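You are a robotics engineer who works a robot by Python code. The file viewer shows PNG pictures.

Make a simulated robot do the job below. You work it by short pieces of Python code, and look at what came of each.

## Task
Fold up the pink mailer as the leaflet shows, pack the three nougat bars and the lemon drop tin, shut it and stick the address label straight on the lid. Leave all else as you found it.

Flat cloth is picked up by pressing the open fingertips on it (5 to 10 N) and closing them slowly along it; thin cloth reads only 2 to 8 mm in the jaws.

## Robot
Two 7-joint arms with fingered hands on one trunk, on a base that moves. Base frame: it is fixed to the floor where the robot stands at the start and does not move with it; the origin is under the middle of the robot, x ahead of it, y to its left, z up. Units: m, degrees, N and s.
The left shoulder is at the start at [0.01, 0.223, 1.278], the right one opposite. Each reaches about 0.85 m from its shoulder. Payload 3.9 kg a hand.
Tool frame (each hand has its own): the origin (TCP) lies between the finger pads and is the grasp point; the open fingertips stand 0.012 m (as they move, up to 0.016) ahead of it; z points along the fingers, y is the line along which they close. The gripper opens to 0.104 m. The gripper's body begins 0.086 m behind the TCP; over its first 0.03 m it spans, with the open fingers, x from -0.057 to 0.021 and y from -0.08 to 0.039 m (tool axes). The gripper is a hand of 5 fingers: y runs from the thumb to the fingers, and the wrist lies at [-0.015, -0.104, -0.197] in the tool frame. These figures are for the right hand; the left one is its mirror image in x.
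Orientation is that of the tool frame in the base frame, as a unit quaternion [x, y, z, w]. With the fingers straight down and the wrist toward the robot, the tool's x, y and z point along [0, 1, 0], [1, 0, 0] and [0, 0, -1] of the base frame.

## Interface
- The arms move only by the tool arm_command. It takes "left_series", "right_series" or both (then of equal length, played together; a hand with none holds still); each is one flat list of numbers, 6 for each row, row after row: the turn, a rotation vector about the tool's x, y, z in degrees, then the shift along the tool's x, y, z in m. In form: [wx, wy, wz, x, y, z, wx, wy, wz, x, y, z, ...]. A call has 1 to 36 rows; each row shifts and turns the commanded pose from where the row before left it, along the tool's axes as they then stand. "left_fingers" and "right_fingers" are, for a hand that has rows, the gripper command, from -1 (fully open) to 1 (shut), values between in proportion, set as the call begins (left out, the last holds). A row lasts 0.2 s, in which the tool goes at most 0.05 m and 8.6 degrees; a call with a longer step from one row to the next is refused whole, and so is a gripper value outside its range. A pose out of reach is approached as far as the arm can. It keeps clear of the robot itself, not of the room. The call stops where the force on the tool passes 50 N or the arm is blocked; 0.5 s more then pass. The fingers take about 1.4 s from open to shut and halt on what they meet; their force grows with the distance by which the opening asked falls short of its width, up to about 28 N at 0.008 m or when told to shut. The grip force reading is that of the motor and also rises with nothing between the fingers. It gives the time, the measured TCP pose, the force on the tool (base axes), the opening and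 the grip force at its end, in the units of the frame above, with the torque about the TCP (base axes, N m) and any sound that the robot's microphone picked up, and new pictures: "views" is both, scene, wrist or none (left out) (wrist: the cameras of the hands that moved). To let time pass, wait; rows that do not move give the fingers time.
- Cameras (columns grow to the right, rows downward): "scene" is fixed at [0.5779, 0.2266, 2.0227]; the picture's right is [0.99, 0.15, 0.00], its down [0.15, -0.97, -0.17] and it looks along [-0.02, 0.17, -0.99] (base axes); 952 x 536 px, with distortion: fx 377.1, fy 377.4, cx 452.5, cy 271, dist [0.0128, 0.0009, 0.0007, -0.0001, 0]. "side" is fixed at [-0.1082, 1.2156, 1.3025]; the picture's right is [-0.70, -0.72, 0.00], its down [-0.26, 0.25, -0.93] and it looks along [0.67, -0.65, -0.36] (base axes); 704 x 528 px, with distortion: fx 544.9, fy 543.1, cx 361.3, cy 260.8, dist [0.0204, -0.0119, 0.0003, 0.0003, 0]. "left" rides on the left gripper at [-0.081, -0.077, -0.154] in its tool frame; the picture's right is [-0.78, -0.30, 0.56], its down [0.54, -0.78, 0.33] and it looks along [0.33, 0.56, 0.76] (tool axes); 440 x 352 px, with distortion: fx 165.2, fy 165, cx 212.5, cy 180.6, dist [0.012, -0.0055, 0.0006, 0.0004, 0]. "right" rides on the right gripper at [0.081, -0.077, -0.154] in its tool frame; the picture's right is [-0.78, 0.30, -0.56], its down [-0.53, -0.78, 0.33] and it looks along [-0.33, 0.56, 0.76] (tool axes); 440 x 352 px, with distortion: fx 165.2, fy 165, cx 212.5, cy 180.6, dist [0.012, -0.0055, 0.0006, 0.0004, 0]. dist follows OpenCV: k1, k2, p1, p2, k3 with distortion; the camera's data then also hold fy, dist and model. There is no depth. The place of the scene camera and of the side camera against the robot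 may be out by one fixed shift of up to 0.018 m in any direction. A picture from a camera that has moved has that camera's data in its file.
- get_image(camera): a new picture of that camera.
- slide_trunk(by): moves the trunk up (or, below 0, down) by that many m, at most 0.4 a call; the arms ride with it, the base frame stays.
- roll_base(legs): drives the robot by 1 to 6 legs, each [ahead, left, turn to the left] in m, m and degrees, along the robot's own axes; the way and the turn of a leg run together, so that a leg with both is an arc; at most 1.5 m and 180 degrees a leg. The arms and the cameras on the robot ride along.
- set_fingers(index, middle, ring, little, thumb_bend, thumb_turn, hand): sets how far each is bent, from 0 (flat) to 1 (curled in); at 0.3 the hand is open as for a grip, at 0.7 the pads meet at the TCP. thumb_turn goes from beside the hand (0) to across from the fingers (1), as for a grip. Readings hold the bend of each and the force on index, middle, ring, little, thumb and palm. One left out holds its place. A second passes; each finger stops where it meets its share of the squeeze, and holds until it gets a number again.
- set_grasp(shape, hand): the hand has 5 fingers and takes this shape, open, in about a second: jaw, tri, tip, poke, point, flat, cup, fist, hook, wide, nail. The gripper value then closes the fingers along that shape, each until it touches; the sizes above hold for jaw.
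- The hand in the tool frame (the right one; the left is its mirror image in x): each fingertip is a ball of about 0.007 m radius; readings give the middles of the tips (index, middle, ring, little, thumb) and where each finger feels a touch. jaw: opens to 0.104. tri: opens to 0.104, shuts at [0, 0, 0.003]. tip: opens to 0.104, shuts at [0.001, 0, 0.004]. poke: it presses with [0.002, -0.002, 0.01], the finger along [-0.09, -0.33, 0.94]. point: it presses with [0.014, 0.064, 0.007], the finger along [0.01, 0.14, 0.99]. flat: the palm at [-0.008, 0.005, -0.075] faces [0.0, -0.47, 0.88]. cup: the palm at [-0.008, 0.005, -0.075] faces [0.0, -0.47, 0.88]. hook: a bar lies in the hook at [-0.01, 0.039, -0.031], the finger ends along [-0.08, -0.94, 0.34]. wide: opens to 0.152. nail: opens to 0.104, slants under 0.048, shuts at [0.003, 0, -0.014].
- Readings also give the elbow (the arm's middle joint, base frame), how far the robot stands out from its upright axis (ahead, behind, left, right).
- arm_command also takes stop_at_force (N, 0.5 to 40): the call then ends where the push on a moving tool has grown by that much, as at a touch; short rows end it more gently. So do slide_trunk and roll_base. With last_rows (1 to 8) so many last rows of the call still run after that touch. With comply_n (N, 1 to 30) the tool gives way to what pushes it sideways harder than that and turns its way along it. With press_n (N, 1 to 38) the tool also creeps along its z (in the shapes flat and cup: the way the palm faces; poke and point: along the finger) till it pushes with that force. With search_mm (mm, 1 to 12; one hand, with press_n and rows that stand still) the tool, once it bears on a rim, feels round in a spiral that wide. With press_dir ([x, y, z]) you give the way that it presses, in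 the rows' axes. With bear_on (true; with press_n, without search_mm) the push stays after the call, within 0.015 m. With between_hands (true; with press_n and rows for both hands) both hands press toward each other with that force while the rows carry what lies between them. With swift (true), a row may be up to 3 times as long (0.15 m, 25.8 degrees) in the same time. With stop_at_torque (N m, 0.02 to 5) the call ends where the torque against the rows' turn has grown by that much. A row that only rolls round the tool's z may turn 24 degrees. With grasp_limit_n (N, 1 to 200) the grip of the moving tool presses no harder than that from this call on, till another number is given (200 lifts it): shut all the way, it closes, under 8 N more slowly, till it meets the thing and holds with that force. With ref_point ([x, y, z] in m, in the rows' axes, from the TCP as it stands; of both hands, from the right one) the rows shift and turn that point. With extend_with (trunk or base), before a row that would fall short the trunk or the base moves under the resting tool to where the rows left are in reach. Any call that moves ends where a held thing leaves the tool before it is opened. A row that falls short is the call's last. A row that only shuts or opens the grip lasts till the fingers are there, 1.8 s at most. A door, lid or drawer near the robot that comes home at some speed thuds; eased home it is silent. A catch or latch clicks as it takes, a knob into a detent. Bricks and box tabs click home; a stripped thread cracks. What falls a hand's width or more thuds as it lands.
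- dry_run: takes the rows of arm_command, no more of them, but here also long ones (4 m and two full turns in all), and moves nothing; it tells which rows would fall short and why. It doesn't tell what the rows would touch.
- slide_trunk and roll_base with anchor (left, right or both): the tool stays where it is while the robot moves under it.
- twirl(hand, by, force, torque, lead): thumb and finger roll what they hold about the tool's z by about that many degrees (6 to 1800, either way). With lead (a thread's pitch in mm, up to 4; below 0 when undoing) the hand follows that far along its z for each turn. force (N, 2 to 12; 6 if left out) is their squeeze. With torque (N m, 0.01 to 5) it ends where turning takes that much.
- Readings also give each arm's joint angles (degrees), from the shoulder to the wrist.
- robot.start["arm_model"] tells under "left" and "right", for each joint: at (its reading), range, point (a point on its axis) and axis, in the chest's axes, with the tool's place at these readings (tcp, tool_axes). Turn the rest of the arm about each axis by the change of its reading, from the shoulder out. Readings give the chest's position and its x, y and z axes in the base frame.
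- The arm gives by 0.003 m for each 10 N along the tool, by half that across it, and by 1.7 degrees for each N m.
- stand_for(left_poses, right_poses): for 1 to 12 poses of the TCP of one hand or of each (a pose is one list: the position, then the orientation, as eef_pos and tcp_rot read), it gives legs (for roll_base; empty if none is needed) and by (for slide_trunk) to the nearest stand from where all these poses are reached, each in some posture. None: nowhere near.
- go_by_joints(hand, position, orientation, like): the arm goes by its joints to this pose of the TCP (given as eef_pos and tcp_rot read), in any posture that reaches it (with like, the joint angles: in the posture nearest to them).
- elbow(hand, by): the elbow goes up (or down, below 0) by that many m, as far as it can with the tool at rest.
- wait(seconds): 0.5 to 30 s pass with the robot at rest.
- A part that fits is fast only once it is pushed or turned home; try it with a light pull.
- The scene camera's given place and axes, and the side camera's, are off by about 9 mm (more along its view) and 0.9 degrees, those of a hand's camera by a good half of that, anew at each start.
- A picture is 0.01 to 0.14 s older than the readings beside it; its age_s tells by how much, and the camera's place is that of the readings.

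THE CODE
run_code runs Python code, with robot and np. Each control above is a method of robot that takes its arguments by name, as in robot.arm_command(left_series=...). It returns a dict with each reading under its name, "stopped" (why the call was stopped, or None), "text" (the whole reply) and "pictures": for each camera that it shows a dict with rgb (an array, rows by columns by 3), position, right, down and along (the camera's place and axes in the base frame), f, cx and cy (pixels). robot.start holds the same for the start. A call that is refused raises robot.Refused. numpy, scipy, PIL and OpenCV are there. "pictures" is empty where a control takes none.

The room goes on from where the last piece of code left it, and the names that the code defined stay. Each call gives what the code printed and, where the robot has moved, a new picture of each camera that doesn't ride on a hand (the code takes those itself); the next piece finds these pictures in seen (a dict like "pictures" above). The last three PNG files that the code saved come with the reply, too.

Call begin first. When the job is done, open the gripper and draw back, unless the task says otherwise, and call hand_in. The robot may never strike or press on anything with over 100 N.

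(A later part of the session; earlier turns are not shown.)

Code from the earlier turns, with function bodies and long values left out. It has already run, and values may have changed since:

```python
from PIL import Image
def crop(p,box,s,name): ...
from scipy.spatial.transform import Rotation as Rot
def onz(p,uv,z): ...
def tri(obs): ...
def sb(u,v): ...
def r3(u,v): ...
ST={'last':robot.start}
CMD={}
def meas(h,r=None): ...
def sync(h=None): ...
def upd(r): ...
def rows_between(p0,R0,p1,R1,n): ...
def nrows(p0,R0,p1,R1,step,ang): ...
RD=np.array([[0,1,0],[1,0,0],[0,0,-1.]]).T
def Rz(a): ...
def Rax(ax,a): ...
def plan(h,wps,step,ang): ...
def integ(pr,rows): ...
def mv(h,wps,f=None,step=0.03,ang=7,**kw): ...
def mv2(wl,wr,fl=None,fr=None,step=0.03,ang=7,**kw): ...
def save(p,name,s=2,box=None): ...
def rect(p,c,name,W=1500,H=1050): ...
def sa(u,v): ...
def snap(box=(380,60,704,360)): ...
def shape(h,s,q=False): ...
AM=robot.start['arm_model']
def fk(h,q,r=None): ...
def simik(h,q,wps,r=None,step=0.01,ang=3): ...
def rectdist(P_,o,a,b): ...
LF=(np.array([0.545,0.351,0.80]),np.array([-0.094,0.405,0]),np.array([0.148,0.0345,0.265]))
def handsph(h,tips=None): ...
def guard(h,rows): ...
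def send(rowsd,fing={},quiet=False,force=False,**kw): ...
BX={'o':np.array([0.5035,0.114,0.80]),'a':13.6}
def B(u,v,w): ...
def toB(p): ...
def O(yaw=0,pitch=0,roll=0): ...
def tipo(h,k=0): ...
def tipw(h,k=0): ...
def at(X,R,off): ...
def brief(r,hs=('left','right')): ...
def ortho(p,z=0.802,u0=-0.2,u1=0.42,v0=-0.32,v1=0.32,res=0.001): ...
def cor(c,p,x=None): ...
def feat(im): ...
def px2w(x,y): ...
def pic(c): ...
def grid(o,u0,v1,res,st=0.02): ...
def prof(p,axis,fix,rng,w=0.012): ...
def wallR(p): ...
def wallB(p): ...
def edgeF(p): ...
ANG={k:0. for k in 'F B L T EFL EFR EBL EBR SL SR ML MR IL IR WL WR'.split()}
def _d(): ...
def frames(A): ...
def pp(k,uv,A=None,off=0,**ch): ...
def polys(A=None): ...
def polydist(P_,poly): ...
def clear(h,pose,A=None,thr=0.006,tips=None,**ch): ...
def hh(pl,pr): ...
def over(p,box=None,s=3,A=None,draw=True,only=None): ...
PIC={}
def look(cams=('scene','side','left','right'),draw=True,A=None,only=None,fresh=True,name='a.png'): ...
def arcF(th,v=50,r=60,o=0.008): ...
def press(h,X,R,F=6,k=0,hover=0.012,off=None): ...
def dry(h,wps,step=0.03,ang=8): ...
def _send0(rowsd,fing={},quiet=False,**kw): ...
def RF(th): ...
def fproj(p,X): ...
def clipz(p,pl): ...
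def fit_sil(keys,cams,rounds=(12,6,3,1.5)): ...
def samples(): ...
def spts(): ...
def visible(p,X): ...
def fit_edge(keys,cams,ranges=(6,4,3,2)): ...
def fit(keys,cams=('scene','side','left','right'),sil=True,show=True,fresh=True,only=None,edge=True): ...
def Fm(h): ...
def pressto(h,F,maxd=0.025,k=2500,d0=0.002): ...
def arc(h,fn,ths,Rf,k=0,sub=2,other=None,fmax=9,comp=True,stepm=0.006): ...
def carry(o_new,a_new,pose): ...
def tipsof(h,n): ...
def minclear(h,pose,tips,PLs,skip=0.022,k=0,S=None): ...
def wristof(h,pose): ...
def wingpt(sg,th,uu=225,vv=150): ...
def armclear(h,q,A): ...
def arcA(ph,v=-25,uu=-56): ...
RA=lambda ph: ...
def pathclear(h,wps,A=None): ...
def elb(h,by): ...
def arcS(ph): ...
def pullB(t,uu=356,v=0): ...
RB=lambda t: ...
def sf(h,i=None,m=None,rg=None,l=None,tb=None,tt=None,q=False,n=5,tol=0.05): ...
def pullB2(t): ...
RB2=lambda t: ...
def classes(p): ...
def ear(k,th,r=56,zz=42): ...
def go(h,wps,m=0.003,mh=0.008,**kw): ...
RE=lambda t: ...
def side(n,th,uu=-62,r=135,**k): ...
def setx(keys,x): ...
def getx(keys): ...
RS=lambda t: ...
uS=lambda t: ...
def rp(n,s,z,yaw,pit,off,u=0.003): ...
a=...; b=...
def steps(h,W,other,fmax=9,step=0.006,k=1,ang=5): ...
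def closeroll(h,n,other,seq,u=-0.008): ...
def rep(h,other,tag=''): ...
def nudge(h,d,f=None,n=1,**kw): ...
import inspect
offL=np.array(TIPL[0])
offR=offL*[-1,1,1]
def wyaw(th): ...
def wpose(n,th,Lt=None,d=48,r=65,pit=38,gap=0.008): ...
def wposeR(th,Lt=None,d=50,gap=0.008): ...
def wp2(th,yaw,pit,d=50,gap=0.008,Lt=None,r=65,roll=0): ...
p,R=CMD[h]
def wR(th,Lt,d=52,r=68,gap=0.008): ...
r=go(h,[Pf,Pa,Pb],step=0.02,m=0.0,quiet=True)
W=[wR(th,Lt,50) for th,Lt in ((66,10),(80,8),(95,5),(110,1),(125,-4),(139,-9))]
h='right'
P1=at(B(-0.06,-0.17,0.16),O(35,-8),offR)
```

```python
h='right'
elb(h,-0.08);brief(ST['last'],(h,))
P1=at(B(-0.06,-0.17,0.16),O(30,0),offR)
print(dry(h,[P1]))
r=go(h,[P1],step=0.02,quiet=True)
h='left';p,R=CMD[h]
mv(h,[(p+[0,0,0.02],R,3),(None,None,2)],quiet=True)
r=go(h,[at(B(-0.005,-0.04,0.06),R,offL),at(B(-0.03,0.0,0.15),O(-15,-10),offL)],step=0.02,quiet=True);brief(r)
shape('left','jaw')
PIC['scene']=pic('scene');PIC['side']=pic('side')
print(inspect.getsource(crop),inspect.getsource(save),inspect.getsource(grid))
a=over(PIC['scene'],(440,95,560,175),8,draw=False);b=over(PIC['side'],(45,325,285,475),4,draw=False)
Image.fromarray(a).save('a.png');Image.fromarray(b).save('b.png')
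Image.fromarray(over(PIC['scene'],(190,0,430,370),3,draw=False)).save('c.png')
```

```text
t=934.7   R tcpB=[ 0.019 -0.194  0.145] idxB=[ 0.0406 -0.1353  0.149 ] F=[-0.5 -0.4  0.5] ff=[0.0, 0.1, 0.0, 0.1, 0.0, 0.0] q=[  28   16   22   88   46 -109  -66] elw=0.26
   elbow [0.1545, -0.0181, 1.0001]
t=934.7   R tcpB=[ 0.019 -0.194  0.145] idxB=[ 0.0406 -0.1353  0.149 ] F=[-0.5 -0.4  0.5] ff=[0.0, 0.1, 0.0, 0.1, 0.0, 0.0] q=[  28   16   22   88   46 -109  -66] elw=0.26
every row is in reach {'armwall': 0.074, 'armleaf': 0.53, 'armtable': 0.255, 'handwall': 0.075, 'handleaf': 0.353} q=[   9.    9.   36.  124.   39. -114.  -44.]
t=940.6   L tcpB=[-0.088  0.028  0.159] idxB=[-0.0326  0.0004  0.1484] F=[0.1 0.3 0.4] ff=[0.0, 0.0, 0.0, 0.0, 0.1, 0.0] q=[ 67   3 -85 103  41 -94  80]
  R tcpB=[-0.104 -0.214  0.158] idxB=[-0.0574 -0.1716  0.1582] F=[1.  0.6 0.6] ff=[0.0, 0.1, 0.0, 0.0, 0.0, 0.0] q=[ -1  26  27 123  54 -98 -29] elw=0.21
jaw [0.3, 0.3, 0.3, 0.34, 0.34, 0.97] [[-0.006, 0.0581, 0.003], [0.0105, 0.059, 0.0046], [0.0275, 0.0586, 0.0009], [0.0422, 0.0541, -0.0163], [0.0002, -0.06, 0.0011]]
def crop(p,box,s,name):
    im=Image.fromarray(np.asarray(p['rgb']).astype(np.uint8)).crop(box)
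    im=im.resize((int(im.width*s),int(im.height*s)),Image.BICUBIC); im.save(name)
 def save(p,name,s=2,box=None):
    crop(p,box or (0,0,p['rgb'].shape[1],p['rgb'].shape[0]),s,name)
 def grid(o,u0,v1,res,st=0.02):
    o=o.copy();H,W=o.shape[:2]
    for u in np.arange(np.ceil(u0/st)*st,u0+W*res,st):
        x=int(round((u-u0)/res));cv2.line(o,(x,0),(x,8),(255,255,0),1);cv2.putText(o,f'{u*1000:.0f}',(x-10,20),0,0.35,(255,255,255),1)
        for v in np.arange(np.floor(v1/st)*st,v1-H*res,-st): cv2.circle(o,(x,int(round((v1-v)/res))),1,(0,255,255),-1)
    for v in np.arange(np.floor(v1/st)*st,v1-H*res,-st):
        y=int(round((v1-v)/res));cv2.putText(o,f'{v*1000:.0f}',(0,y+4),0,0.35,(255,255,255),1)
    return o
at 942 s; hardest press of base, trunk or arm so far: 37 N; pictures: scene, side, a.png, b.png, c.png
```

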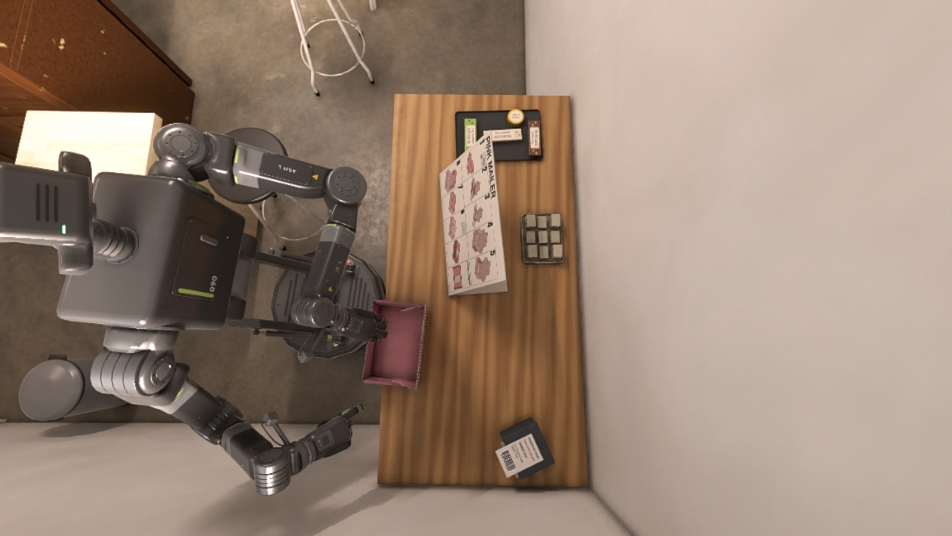

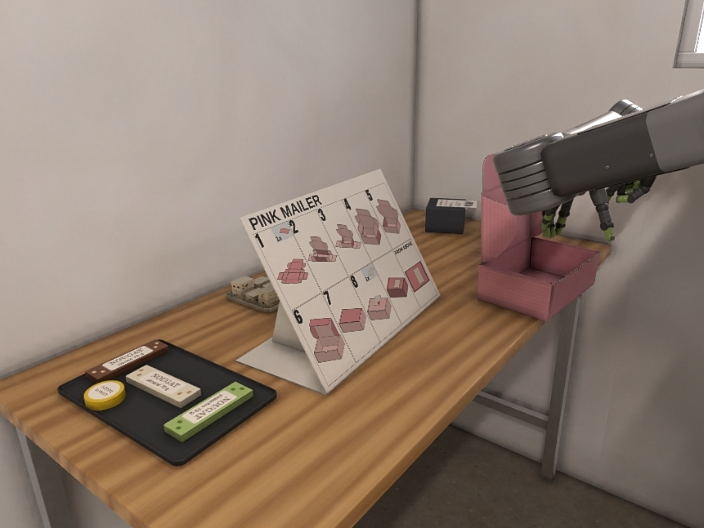

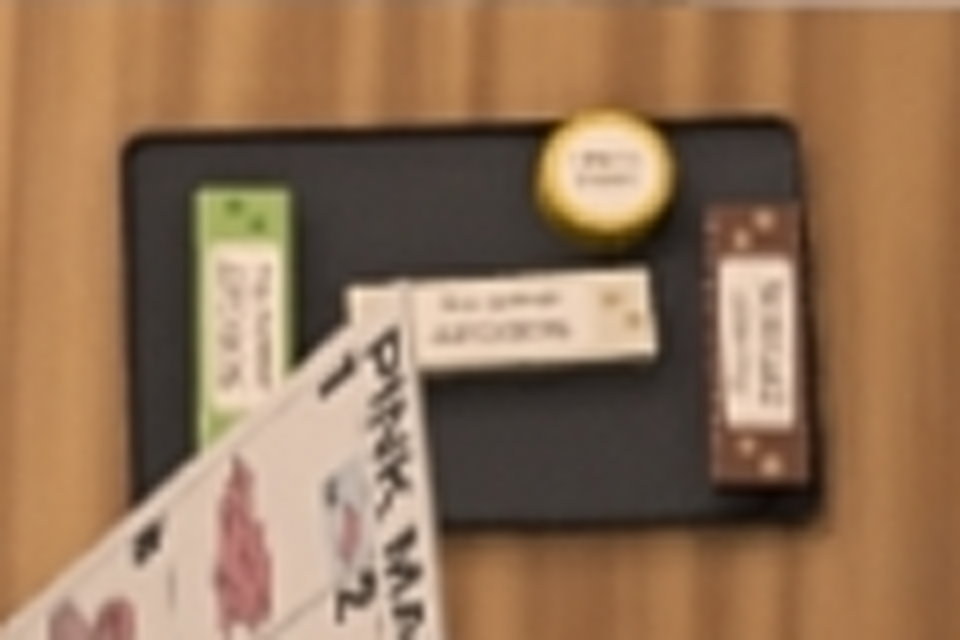

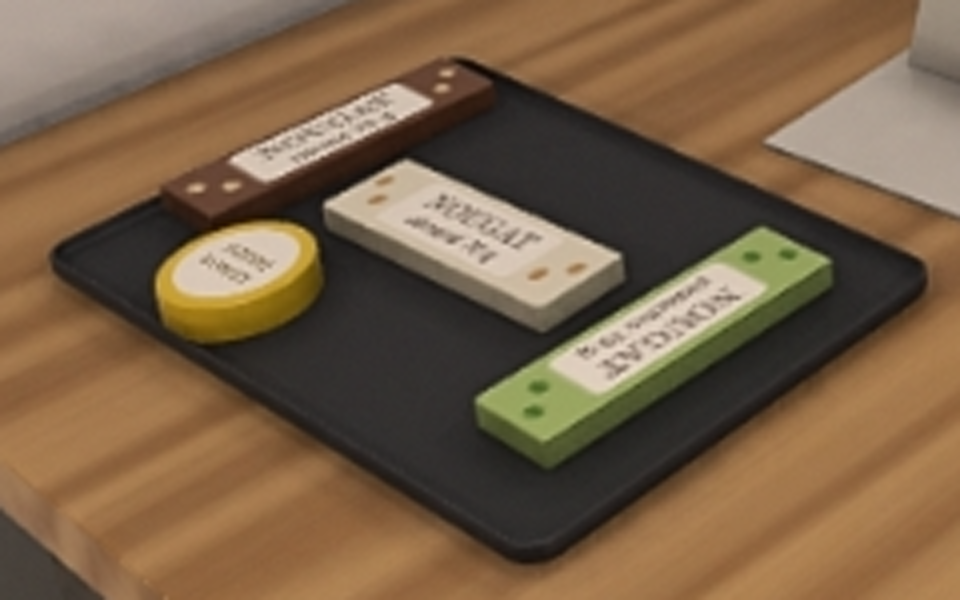

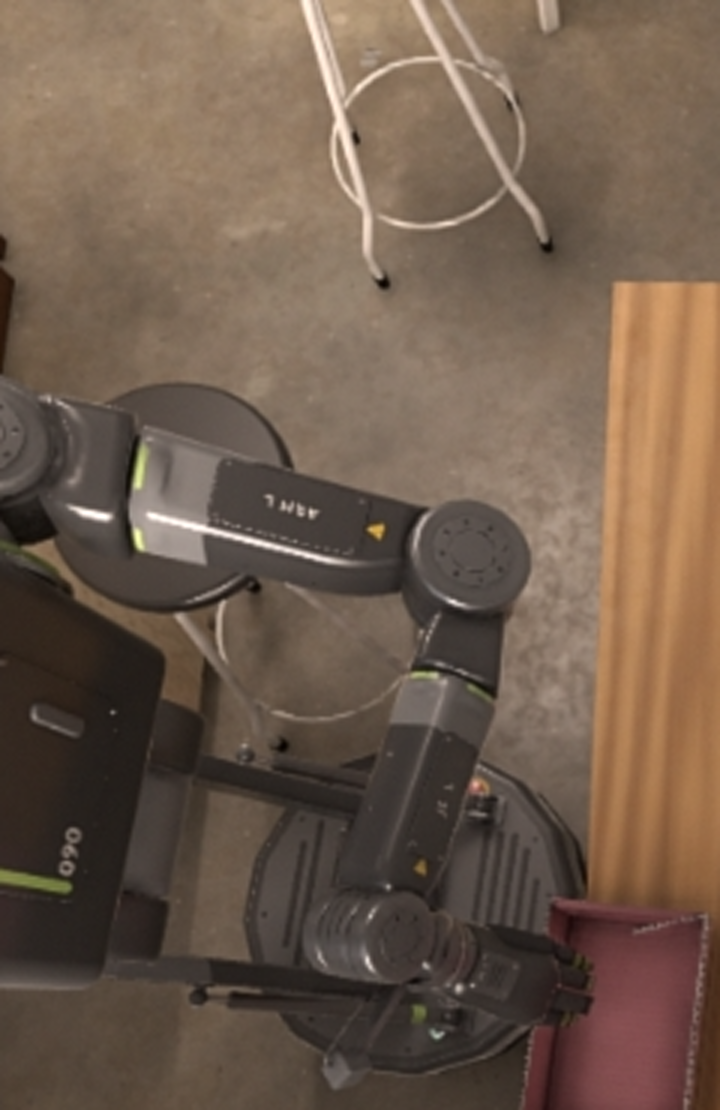

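```python
sc=lambda x,y:(440+(x+.5)/8-.5,95+(y+.5)/8-.5); sd=lambda x,y:(45+(x+.5)/4-.5,325+(y+.5)/4-.5)
Sx,Dx=PIC['scene'],PIC['side']
pairs={'gFL':((195,187),(546,443)),'gRL':((293,187),(477,398)),'wFL':((347,286),(543,312)),'wRL':((648,267),(324,204)),'wRR':((657,355),(408,158)),'bFL':((708,205),(212,214)),'bRL':((798,203),(163,186)),'bRR':((808,482),(448,60)),'bFR':((718,484),(494,82)),'tin':((607,170),(237,265)),'trFL':((125,135),(530,555)),'trRL':((797,118),(45,252))}
for k,(a,b) in pairs.items(): print(k,tri([(Sx,sc(*a)),(Dx,sd(*b))]))
for z in (0.818,):
    for nme,cs in {'g':[(546,443),(477,398),(764,226),(832,258)],'w':[(543,312),(324,204),(408,158),(622,256)],'b':[(212,214),(163,186),(448,60),(494,82)]}.items():
        X=np.array([onz(Dx,sd(*c),z) for c in cs]);print(nme,X.mean(0).round(4),[round(np.linalg.norm(X[i]-X[(i+1)%4]),4) for i in range(4)])
c3=lambda x,y:(190+(x+.5)/3-.5,(y+.5)/3-.5)
for nme,q in {'f1':(280,745),'f2':(253,587),'s2a':(383,283),'s2b':(546,245)}.items(): print(nme,onz(Sx,c3(*q),0.0))
print('base edge',[onz(Sx,c3(*q),0.12).round(3) for q in ((247,920),(585,900),(420,1073),(420,757))])
for z in (0.6,0.7,0.75,0.8): print('seat',z,onz(Sx,c3(172,497),z).round(3),np.linalg.norm(onz(Sx,c3(172,497),z)-onz(Sx,c3(172,382),z)).round(3))
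for z in (0.15,0.2,0.25): print('ring',z,onz(Sx,c3(322,618),z).round(3),np.linalg.norm(onz(Sx,c3(322,618),z)-onz(Sx,c3(322,720),z)).round(3))
```

```text
gFL (array([0.5023, 0.9712, 0.8141]), [0.0016, 0.0016])
gRL (array([0.5439, 0.9772, 0.8136]), [0.0003, 0.0003])
wFL (array([0.5744, 0.936 , 0.8126]), [0.0011, 0.0011])
wRL (array([0.7023, 0.9647, 0.8142]), [0.0012, 0.0012])
wRR (array([0.7118, 0.9253, 0.8137]), [0.0016, 0.0016])
bFL (array([0.7249, 0.9988, 0.8146]), [0.0024, 0.0024])
bRL (array([0.763 , 1.0054, 0.8138]), [0.0013, 0.0013])
bRR (array([0.7827, 0.8764, 0.8129]), [0.0002, 0.0002])
bFR (array([0.7456, 0.8707, 0.8135]), [0.0019, 0.0019])
tin (array([0.6788, 1.0064, 0.8169]), [0.0019, 0.0019])
trFL (array([0.4672, 0.9964, 0.8045]), [0.0012, 0.0012])
trRL (array([0.7592, 1.0517, 0.806 ]), [0.0022, 0.0022])
g [0.5293 0.9126 0.818 ] [np.float64(0.0396), np.float64(0.1293), np.float64(0.0379), np.float64(0.1306)]
w [0.6381 0.9342 0.818 ] [np.float64(0.1323), np.float64(0.0397), np.float64(0.13), np.float64(0.0401)]
b [0.7485 0.941  0.818 ] [np.float64(0.0358), np.float64(0.1288), np.float64(0.0338), np.float64(0.1282)]
f1 [-0.4114  0.5433  0.    ]
f2 [-0.5312  0.8309  0.    ]
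s2a [-0.4268  1.4819  0.    ]
s2b [-0.1275  1.6149  0.    ]
base edge [array([-0.337,  0.223,  0.12 ]), array([0.215, 0.345, 0.12 ]), array([0.002, 0.024, 0.12 ]), array([-0.111,  0.542,  0.12 ])]
seat 0.6 [-0.338  0.757  0.6  ] 0.166
seat 0.7 [-0.273  0.72   0.7  ] 0.155
seat 0.75 [-0.241  0.701  0.75 ] 0.149
seat 0.8 [-0.209  0.682  0.8  ] 0.143
ring 0.15 [-0.319  0.75   0.15 ] 0.182
ring 0.2 [-0.295  0.736  0.2  ] 0.177
ring 0.25 [-0.271  0.722  0.25 ] 0.172
at 942 s; hardest press of base, trunk or arm so far: 37 N; pictures: none, as the robot has not moved
```

```python
fit('x y a F B L WL WR',sil=False,show=True)
h='left'
r=mv(h,[(None,None,4)],f=0.35,quiet=True)
uF=toB(pp('F',(-77-55,0)))[0];print(uF)
Rg=O(0,0)
Pg=(B(uF,-0.005,0.058),Rg)
print(pathclear(h,[(Pg[0]+[0,0,0.07],Rg),Pg]),dry(h,[(Pg[0]+[0,0,0.07],Rg),Pg]))
```

```text
fit (1938, 0.51) [0.4119 0.1768 0.8   ] 3.7 {'F': 88.8, 'B': 84.7, 'L': 0.9, 'T': 0.1, 'EFL': 90.0, 'EFR': 90.0, 'EBL': 90.0, 'EBR': 90.0, 'SL': 90.0, 'SR': 90.0, 'ML': 90.0, 'MR': 90.0, 'IL': 90.0, 'IR': 90.0, 'WL': 102.4, 'WR': 103.1}
-0.07817583552239603
((0.015, 'F', 'idx', '14/15'), 0.069) every row is in reach {'armwall': 0.392, 'armleaf': 0.328, 'armtable': 0.243, 'handwall': 0.314, 'handleaf': 0.233} q=[ 57.  -5. -98.  89.  21. -91.  99.]
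at 945 s; hardest press of base, trunk or arm so far: 37 N; pictures: scene, side, a.png
```

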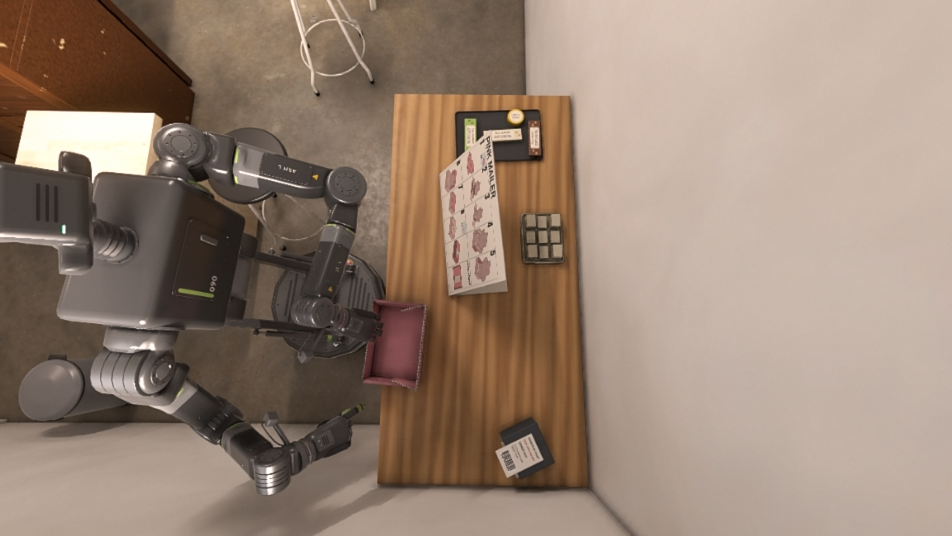

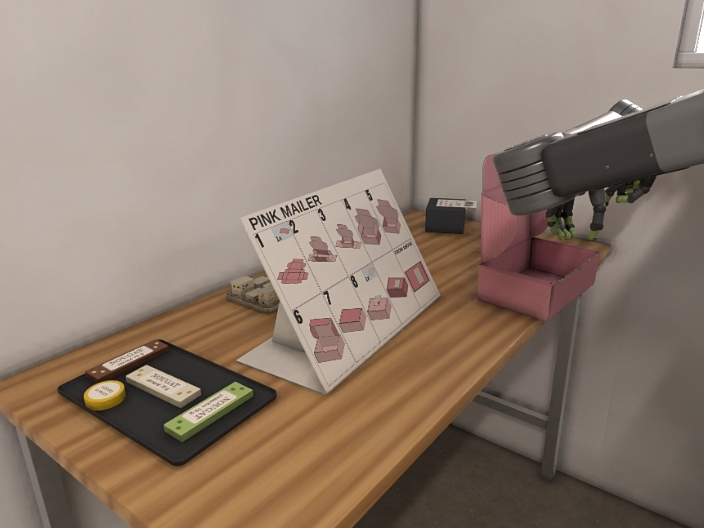

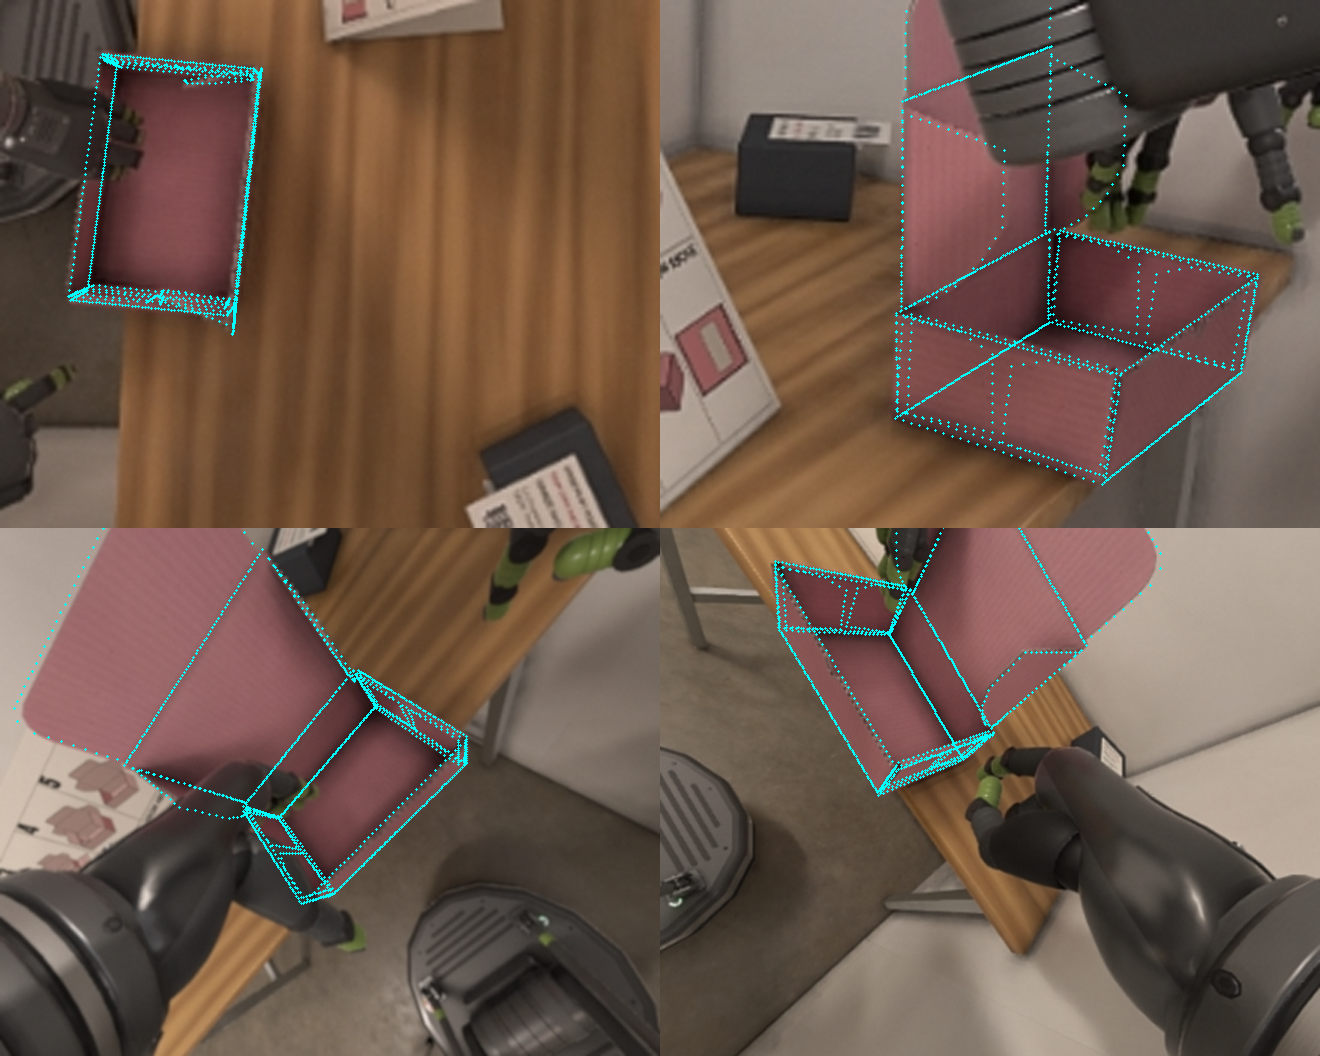

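```python
h='left'
r=go(h,[(Pg[0]+[0,0,0.07],Rg),Pg],step=0.02,quiet=True)
r=mv(h,[(None,None,8)],f=1.0,grasp_limit_n=9,quiet=True);rep(h,'right','grip')
o0=BX['o'].copy();a0=BX['a'];o1=np.array([0.457,0.172,0.8]);a1=8.4
p,R=CMD[h];dR=Rz(a1-a0);P1=(o1+dR@(p-o0),dR@R)
print(dry(h,[P1]))
r=mv(h,[P1,(None,None,3)],step=0.005,quiet=True);BX['o']=o1;BX['a']=a1;rep(h,'right','moved')
r=mv(h,[(None,None,5)],f=0.4,quiet=True,grasp_limit_n=200);rep(h,'right','open')
p,R=CMD[h]
r=mv(h,[(p+[0,0,0.08],R),(None,None,2)],step=0.02,quiet=True)
fit('x y a F B L WL WR',sil=True)
```

```text
grip tip [-73.   6.  56.] th [-87.  -6.  55.] F [0.2 0.  0.1] [5.8, 1.1, 2.3, 0.1, 9.2, 0.0] 0.0 o [0.1 0.1 0. ] 
every row is in reach {'armwall': 0.366, 'armleaf': 0.342, 'armtable': 0.226, 'handwall': 0.289, 'handleaf': 0.217} q=[ 54.  -9. -90.  77.  17. -89.  93.]
moved tip [-75.   6.  55.] th [-87.  -6.  55.] F [-0.4 -0.   0.3] [6.1, 1.4, 1.6, 0.1, 9.3, 0.1] 0.0 o [ 0.2 -0.2  0.3] 
open tip [-55.   6.  53.] th [-101.   -5.   55.] F [ 0.1 -0.   0.2] [0.1, 0.1, 0.0, 0.1, 0.0, 0.0] 0.0298 o [ 0.1 -0.   0.1] 
fit (1906, 0.55) [0.4528 0.1738 0.8   ] 11.6 {'F': 88.6, 'B': 83.7, 'L': 3.7, 'T': 0.1, 'EFL': 90.0, 'EFR': 90.0, 'EBL': 90.0, 'EBR': 90.0, 'SL': 90.0, 'SR': 90.0, 'ML': 90.0, 'MR': 90.0, 'IL': 90.0, 'IR': 90.0, 'WL': 104.0, 'WR': 107.1}
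at 956 s; hardest press of base, trunk or arm so far: 37 N; pictures: scene, side, a.png
```

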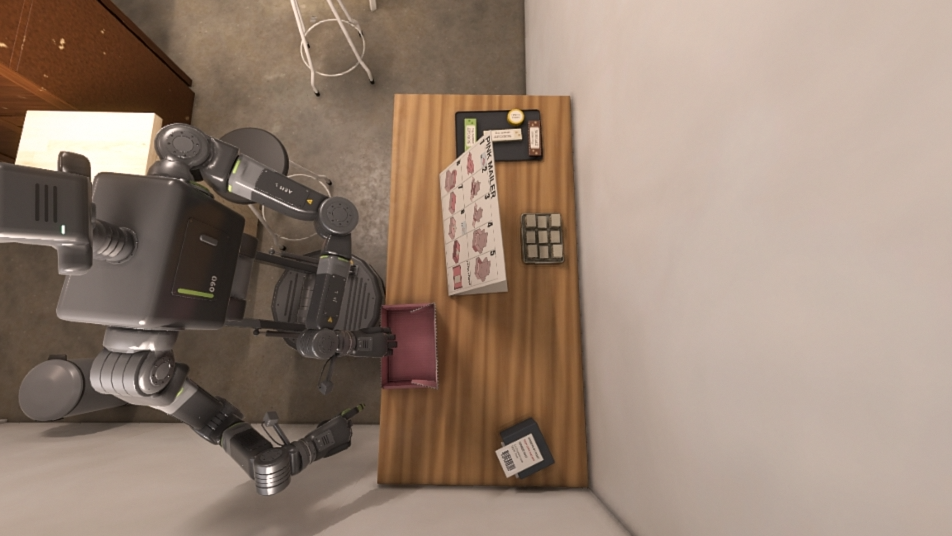

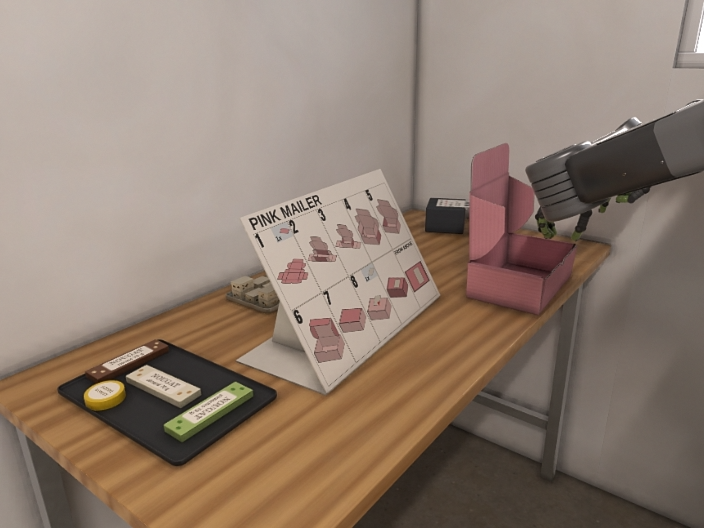

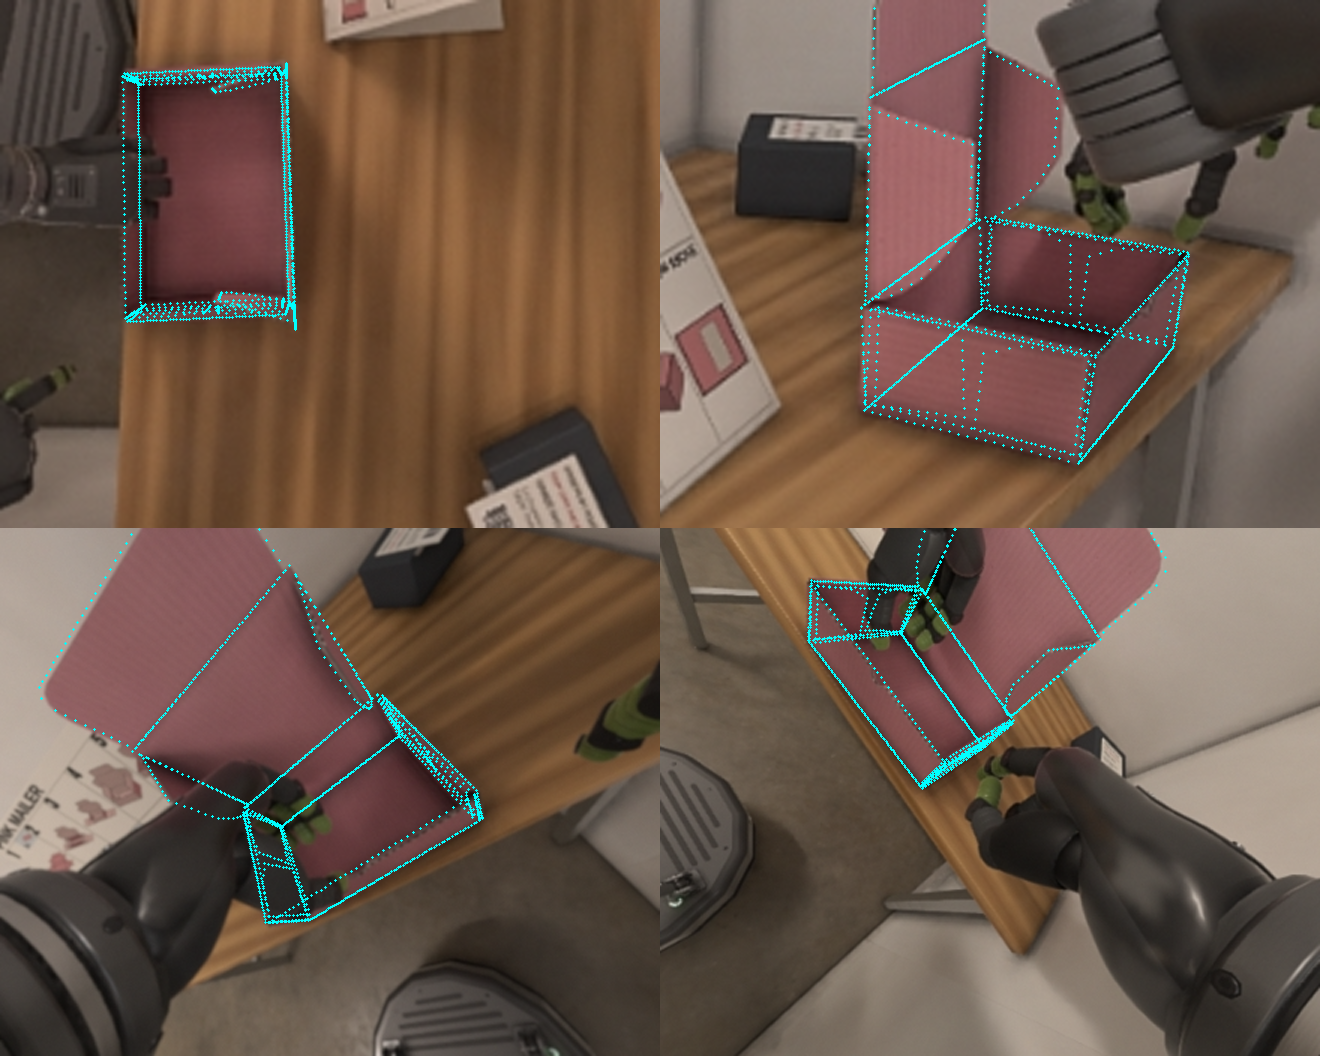

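```python
def Ow(yaw,pitch=0,roll=0): return Rz(yaw)@Rax([0,1,0],-pitch)@Rax([1,0,0],roll)@RD
def fake(x,y,hd):
    return {'chest position':[*(np.array([x,y,0])+Rz(hd)@[-0.0325,-0.002,0])[:2],1.2668],'chest axes':Rz(hd).T.tolist()}
G={'green':(np.array([0.535,0.910,0.8145]),8.5),'white':(np.array([0.643,0.931,0.8145]),-77.4),'brown':(np.array([0.754,0.938,0.8145]),9),'tin':(np.array([0.679,1.006,0.8145]),15)}
q0=np.array(ST['last']['left_joint angles'])
print(AM['left']['range'])
for st in ((0.15,0.46,-15),(0.17,0.48,-20),(0.18,0.50,-25),(0.19,0.52,-15),(0.19,0.52,-30)):
    fr=fake(*st);print(st,'foot',round(np.hypot(st[0]+0.113,st[1]-0.681),3),'edge',round(float(-edgeF(np.array([[st[0],st[1],0.8]]))[0]),3))
    sh_=fk('left',q0,fr)[2][1]
    for k,(p,yw) in G.items():
        R=Ow(yw);w_=wristof('left',(p,R))
        qs=np.array([60,45,-80,95,60,-70,20.])
        o=simik('left',qs,[(np.array([0.5,0.9,1.1]),Ow(0,10)),(p+[0,0,0.1],R),(p,R)],r=fr,step=0.02,ang=5)
        q,pts,e=o[-1];arm=np.array([pts[3]*(1-t)+pts[5]*t for t in (0,.33,.66,1)])
        print('   ',k,round(np.linalg.norm(w_-sh_),3),q.round(),round(e,4),'leaf',round(rectdist(arm,*LF).min()-0.045,3))
ps=[[*p,*Rot.from_matrix(Ow(yw)).as_quat()] for p,yw in G.values()]
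print(robot.stand_for(left_poses=[[float(x) for x in q] for q in ps])['text'])
```

```text
[[-66.0, 170.0], [-23.0, 147.0], [-147.0, 147.0], [2.0, 144.0], [-164.0, 164.0], [-115.0, 115.0], [-172.0, 172.0]]
(0.15, 0.46, -15) foot 0.344 edge 0.171
    green 0.412 [  96.  100. -147.  106.    3.  -25.   98.] 0.0221 leaf 0.131
    white 0.614 [  59.   65. -109.   34.  164.  -69. -122.] 0.0059 leaf 0.162
    brown 0.571 [ 49.  68. -83.  58.  74. -21.  28.] 0.0 leaf 0.103
    tin 0.548 [ 49.  80. -94.  67.  68. -12.  45.] 0.0 leaf 0.163
(0.17, 0.48, -20) foot 0.347 edge 0.148
    green 0.385 [ 108.  122. -147.  113.   14.  -30.   70.] 0.0404 leaf 0.135
    white 0.58 [-66. 108.   5.  60.  18.  57.  41.] 0.1625 leaf 0.181
    brown 0.536 [ 52.  78. -95.  71.  53. -17.  59.] 0.0 leaf 0.111
    tin 0.516 [  61.   88. -115.   78.   26.  -11.   93.] 0.0 leaf 0.163
(0.18, 0.5, -25) foot 0.344 edge 0.135
    green 0.366 [ 107.  133. -147.  117.   13.  -32.   65.] 0.0219 leaf 0.136
    white 0.555 [ -8.  85. -42.  64. -19.  53.  60.] 0.0 leaf 0.187
    brown 0.51 [  55.   85. -104.   80.   32.  -16.   85.] 0.0 leaf 0.117
    tin 0.492 [  89.   97. -143.   85.   15.  -14.  101.] 0.0001 leaf 0.163
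(0.19, 0.52, -15) foot 0.343 edge 0.122
    green 0.359 [  93.   99. -147.  119.   -8.  -38.  109.] 0.0485 leaf 0.128
    white 0.551 [-66. 119.   3.  68.  26.  50.  38.] 0.1101 leaf 0.193
    brown 0.514 [ 53.  74. -91.  79.  42. -26.  67.] 0.0 leaf 0.118
    tin 0.488 [  57.   85. -105.   86.   25.  -21.   90.] 0.0 leaf 0.163
(0.19, 0.52, -30) foot 0.343 edge 0.122
    green 0.35 [ 102.  139. -147.  120.    4.  -31.   73.] 0.0229 leaf 0.135
    white 0.532 [ 18.  93. -83.  73.   4.  46.  46.] 0.0 leaf 0.187
    brown 0.486 [  62.   91. -116.   87.   15.  -19.  106.] 0.0 leaf 0.118
    tin 0.47 [  94.  109. -144.   91.   16.  -19.   93.] 0.0 leaf 0.163
legs: [[0.3, 0.225, 0.0]]
by: -0.1
at 956 s; hardest press of base, trunk or arm so far: 37 N; pictures: scene, side
```

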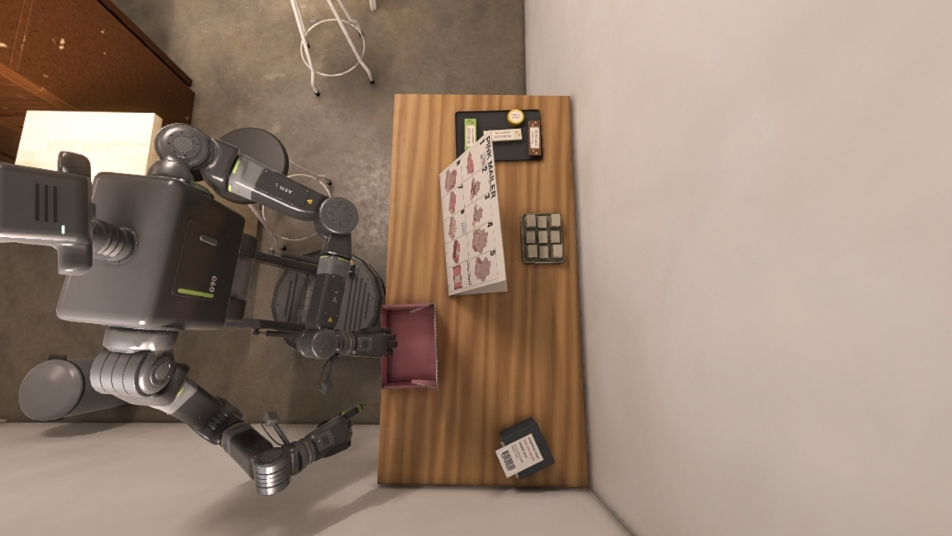

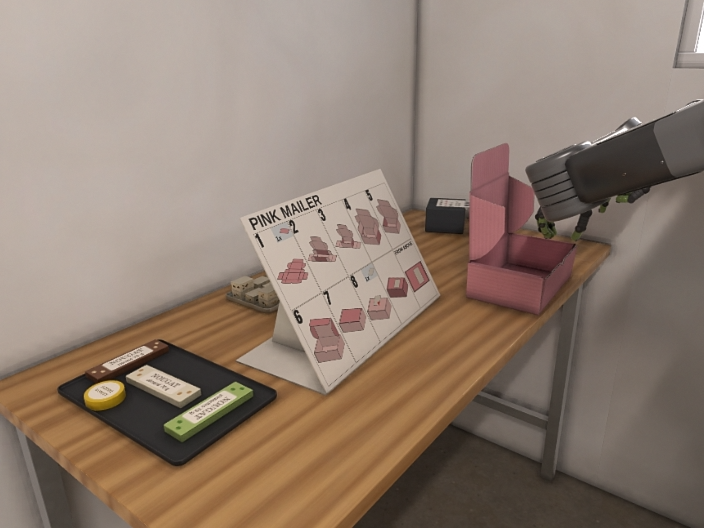

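```python
def RBf(r=None):
    x,y,hd=(r or ST['last'])['robot x, y, heading'];return np.array([x,y,0.]),hd
def rob(p,yaw=0,pitch=0,roll=0):
    o,hd=RBf();return (o+Rz(hd)@np.array(p,float),Ow(hd+yaw,pitch,roll))
h='right'
W=[rob((0.27,-0.32,0.88),15,-3),rob((0.19,-0.31,0.74),0,-8),rob((0.13,-0.31,0.62),0,-15)]
print(pathclear(h,W));print(dry(h,W))
```

```text
((0.0728, 'F', 'idx', '6/53'), 0.078)
every row is in reach {'armwall': 0.12, 'armleaf': 0.562, 'armtable': 0.283, 'handwall': 0.12, 'handleaf': 0.41} q=[-34.  -5.  23.  98.  22. -45. -33.]
at 956 s; hardest press of base, trunk or arm so far: 37 N; pictures: scene, side
```

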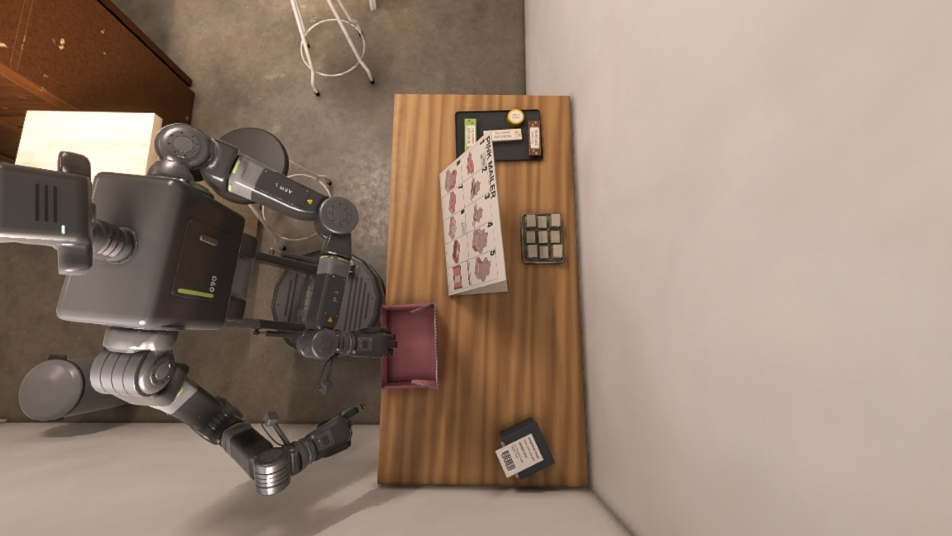

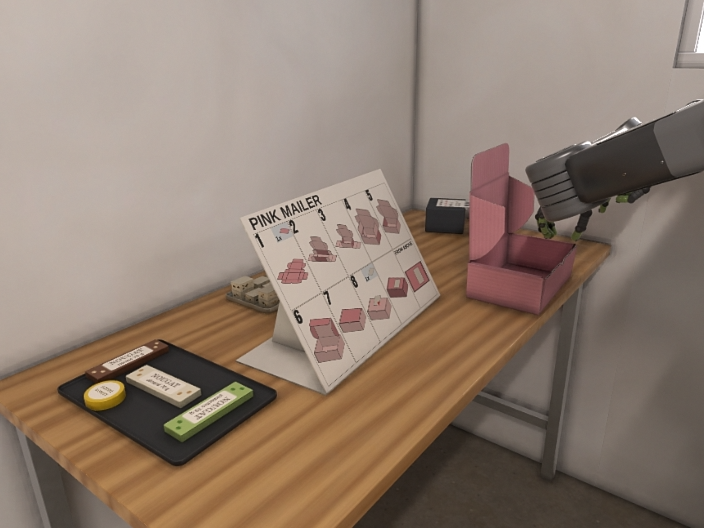

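```python
h='right'
r=go(h,W,step=0.03,quiet=True);brief(r,(h,));print(r['right_elbow'])
h='left'
CAR=(0.22,0.54,0.95)
WLc=[rob((0.38,-0.10,0.97),5,0),rob((0.39,0.12,0.97),5,0),rob((0.34,0.36,0.96),10,0),rob(CAR,20,0)]
print(pathclear(h,WLc));print(dry(h,WLc))
```

```text
t=959.1   R tcpB=[-0.373 -0.116 -0.182] idxB=[-0.3115 -0.1124 -0.1982] F=[-0.8  0.1  0. ] ff=[0.0, 0.0, 0.0, 0.0, 0.0, 0.1] q=[-37  12   7  96  18 -38  -8] elw=0.31
[-0.1895, -0.0125, 1.0023]
((0.0477, 'WL', 'mid', '13/96'), 0.301)
every row is in reach {'armwall': 0.386, 'armleaf': 0.324, 'armtable': 0.28, 'handwall': 0.309, 'handleaf': 0.195} q=[ 47. 118. -93. 122.  31. -18.  73.]
at 959 s; hardest press of base, trunk or arm so far: 37 N; pictures: scene, side
```

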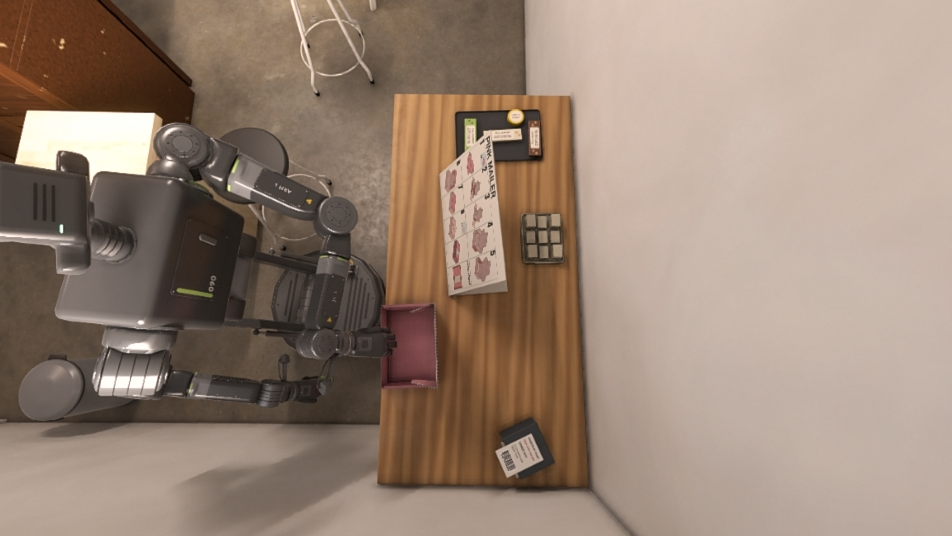

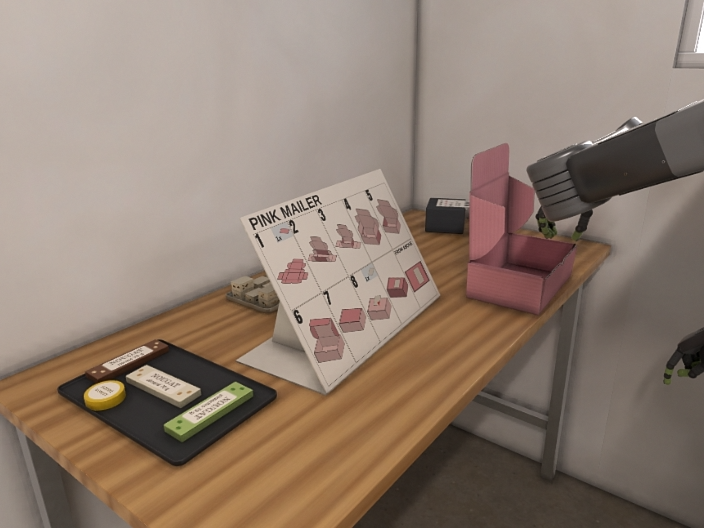

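```python
h='left'
r=go(h,WLc[:2],step=0.035,quiet=True);brief(r,(h,));print(r['left_elbow'])
r=go(h,WLc[2:3],step=0.035,quiet=True);brief(r,(h,));print(r['left_elbow'])
elb(h,-0.1)
print(dry(h,WLc[3:]))
r=go(h,WLc[3:],step=0.035,quiet=True);brief(r,(h,));print(r['left_elbow'],r['stands out'])
```

```text
t=962.2   L tcpB=[-0.05   0.272  0.171] idxB=[-0.027   0.2655  0.1666] F=[-0.7  0.9  0.3] ff=[0.1, 0.0, 0.0, 0.0, 0.0, 0.0] q=[ 66  42 -85 128  32 -91  89]
[0.1835, 0.7278, 1.1667]
t=964.9   L tcpB=[-0.061  0.518  0.159] idxB=[-0.0372  0.5129  0.1554] F=[-0.7 -0.2  0.4] ff=[0.0, 0.0, 0.1, 0.0, 0.1, 0.0] q=[ 58  89 -84 132  35 -55  73]
[-0.0343, 0.8391, 1.259]
t=967.9   L tcpB=[-0.062  0.517  0.159] idxB=[-0.0391  0.5126  0.1547] F=[ 0.3 -0.3 -0.3] ff=[0.1, 0.0, 0.0, 0.0, 0.1, 0.0] q=[-18  69   3 132  37 -68  53]
   elbow [-0.074, 0.8152, 1.1533]
every row is in reach {'armwall': 0.901, 'armleaf': 0.386, 'armtable': 0.331, 'handwall': 0.583, 'handleaf': 0.203} q=[-62.  46.  55. 122.  56. -54.  17.]
t=969.8   L tcpB=[-0.157  0.712  0.151] idxB=[-0.1329  0.7112  0.1469] F=[ 0.8  0.1 -1.2] ff=[0.1, 0.0, 0.0, 0.0, 0.0, 0.0] q=[-50  40  55 122  55 -64  10]
[-0.2261, 0.7239, 1.1041] [0.281, 0.311, 0.608, 0.373]
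at 970 s; hardest press of base, trunk or arm so far: 37 N; pictures: scene, side
```

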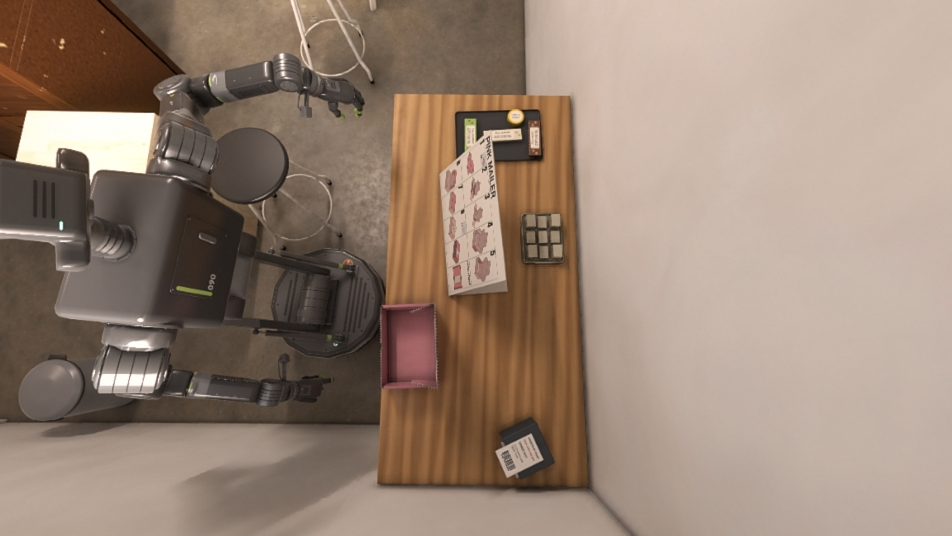

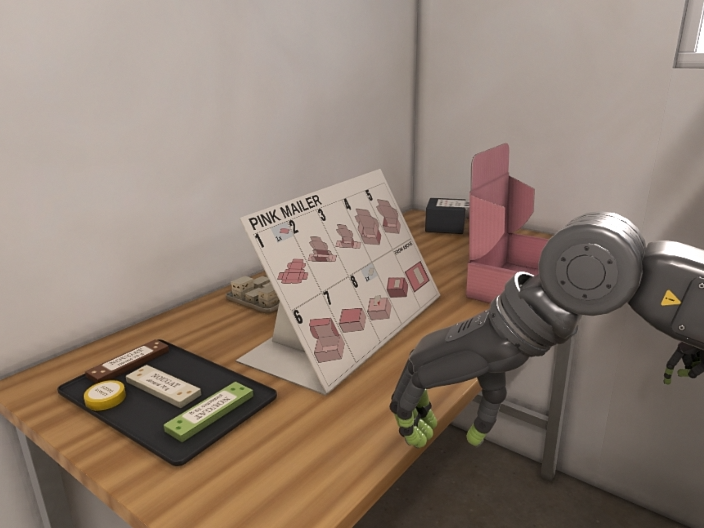

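```python
FOOT=np.array([-0.113,0.681])
def drive(x,y,hd,turn_first=False):
    o,h0=RBf();d=np.array([x,y,0])-o
    for t in np.linspace(0,1,11):
        if np.linalg.norm((o+d*t)[:2]-FOOT)<0.325: raise RuntimeError('stool')
    if turn_first: l=Rz(hd).T@d;legs=[[0,0,hd-h0],[l[0],l[1],0]]
    else: l=Rz(h0).T@d;legs=[[l[0],l[1],0],[0,0,hd-h0]]
    legs=[[float(v) for v in g] for g in legs if np.hypot(g[0],g[1])>0.003 or abs(g[2])>0.4]
    r=upd(robot.roll_base(legs=legs));sync()
    print(r['robot x, y, heading'],r['stopped'],[l for l in r['text'].split('\n') if any(k in l for k in ('bump','heard','hardest','crawl','stops'))])
    return r
r=drive(0.11,0.42,-5)
PIC['side']=pic('side');save(PIC['side'],'a.png',2,(400,100,704,528))
```

```text
[0.1094, 0.4174, -4.9] None ['hardest press of base, trunk or arm so far: 37 N', 'stops so far: 1']
at 972 s; hardest press of base, trunk or arm so far: 37 N; pictures: scene, side, a.png
```

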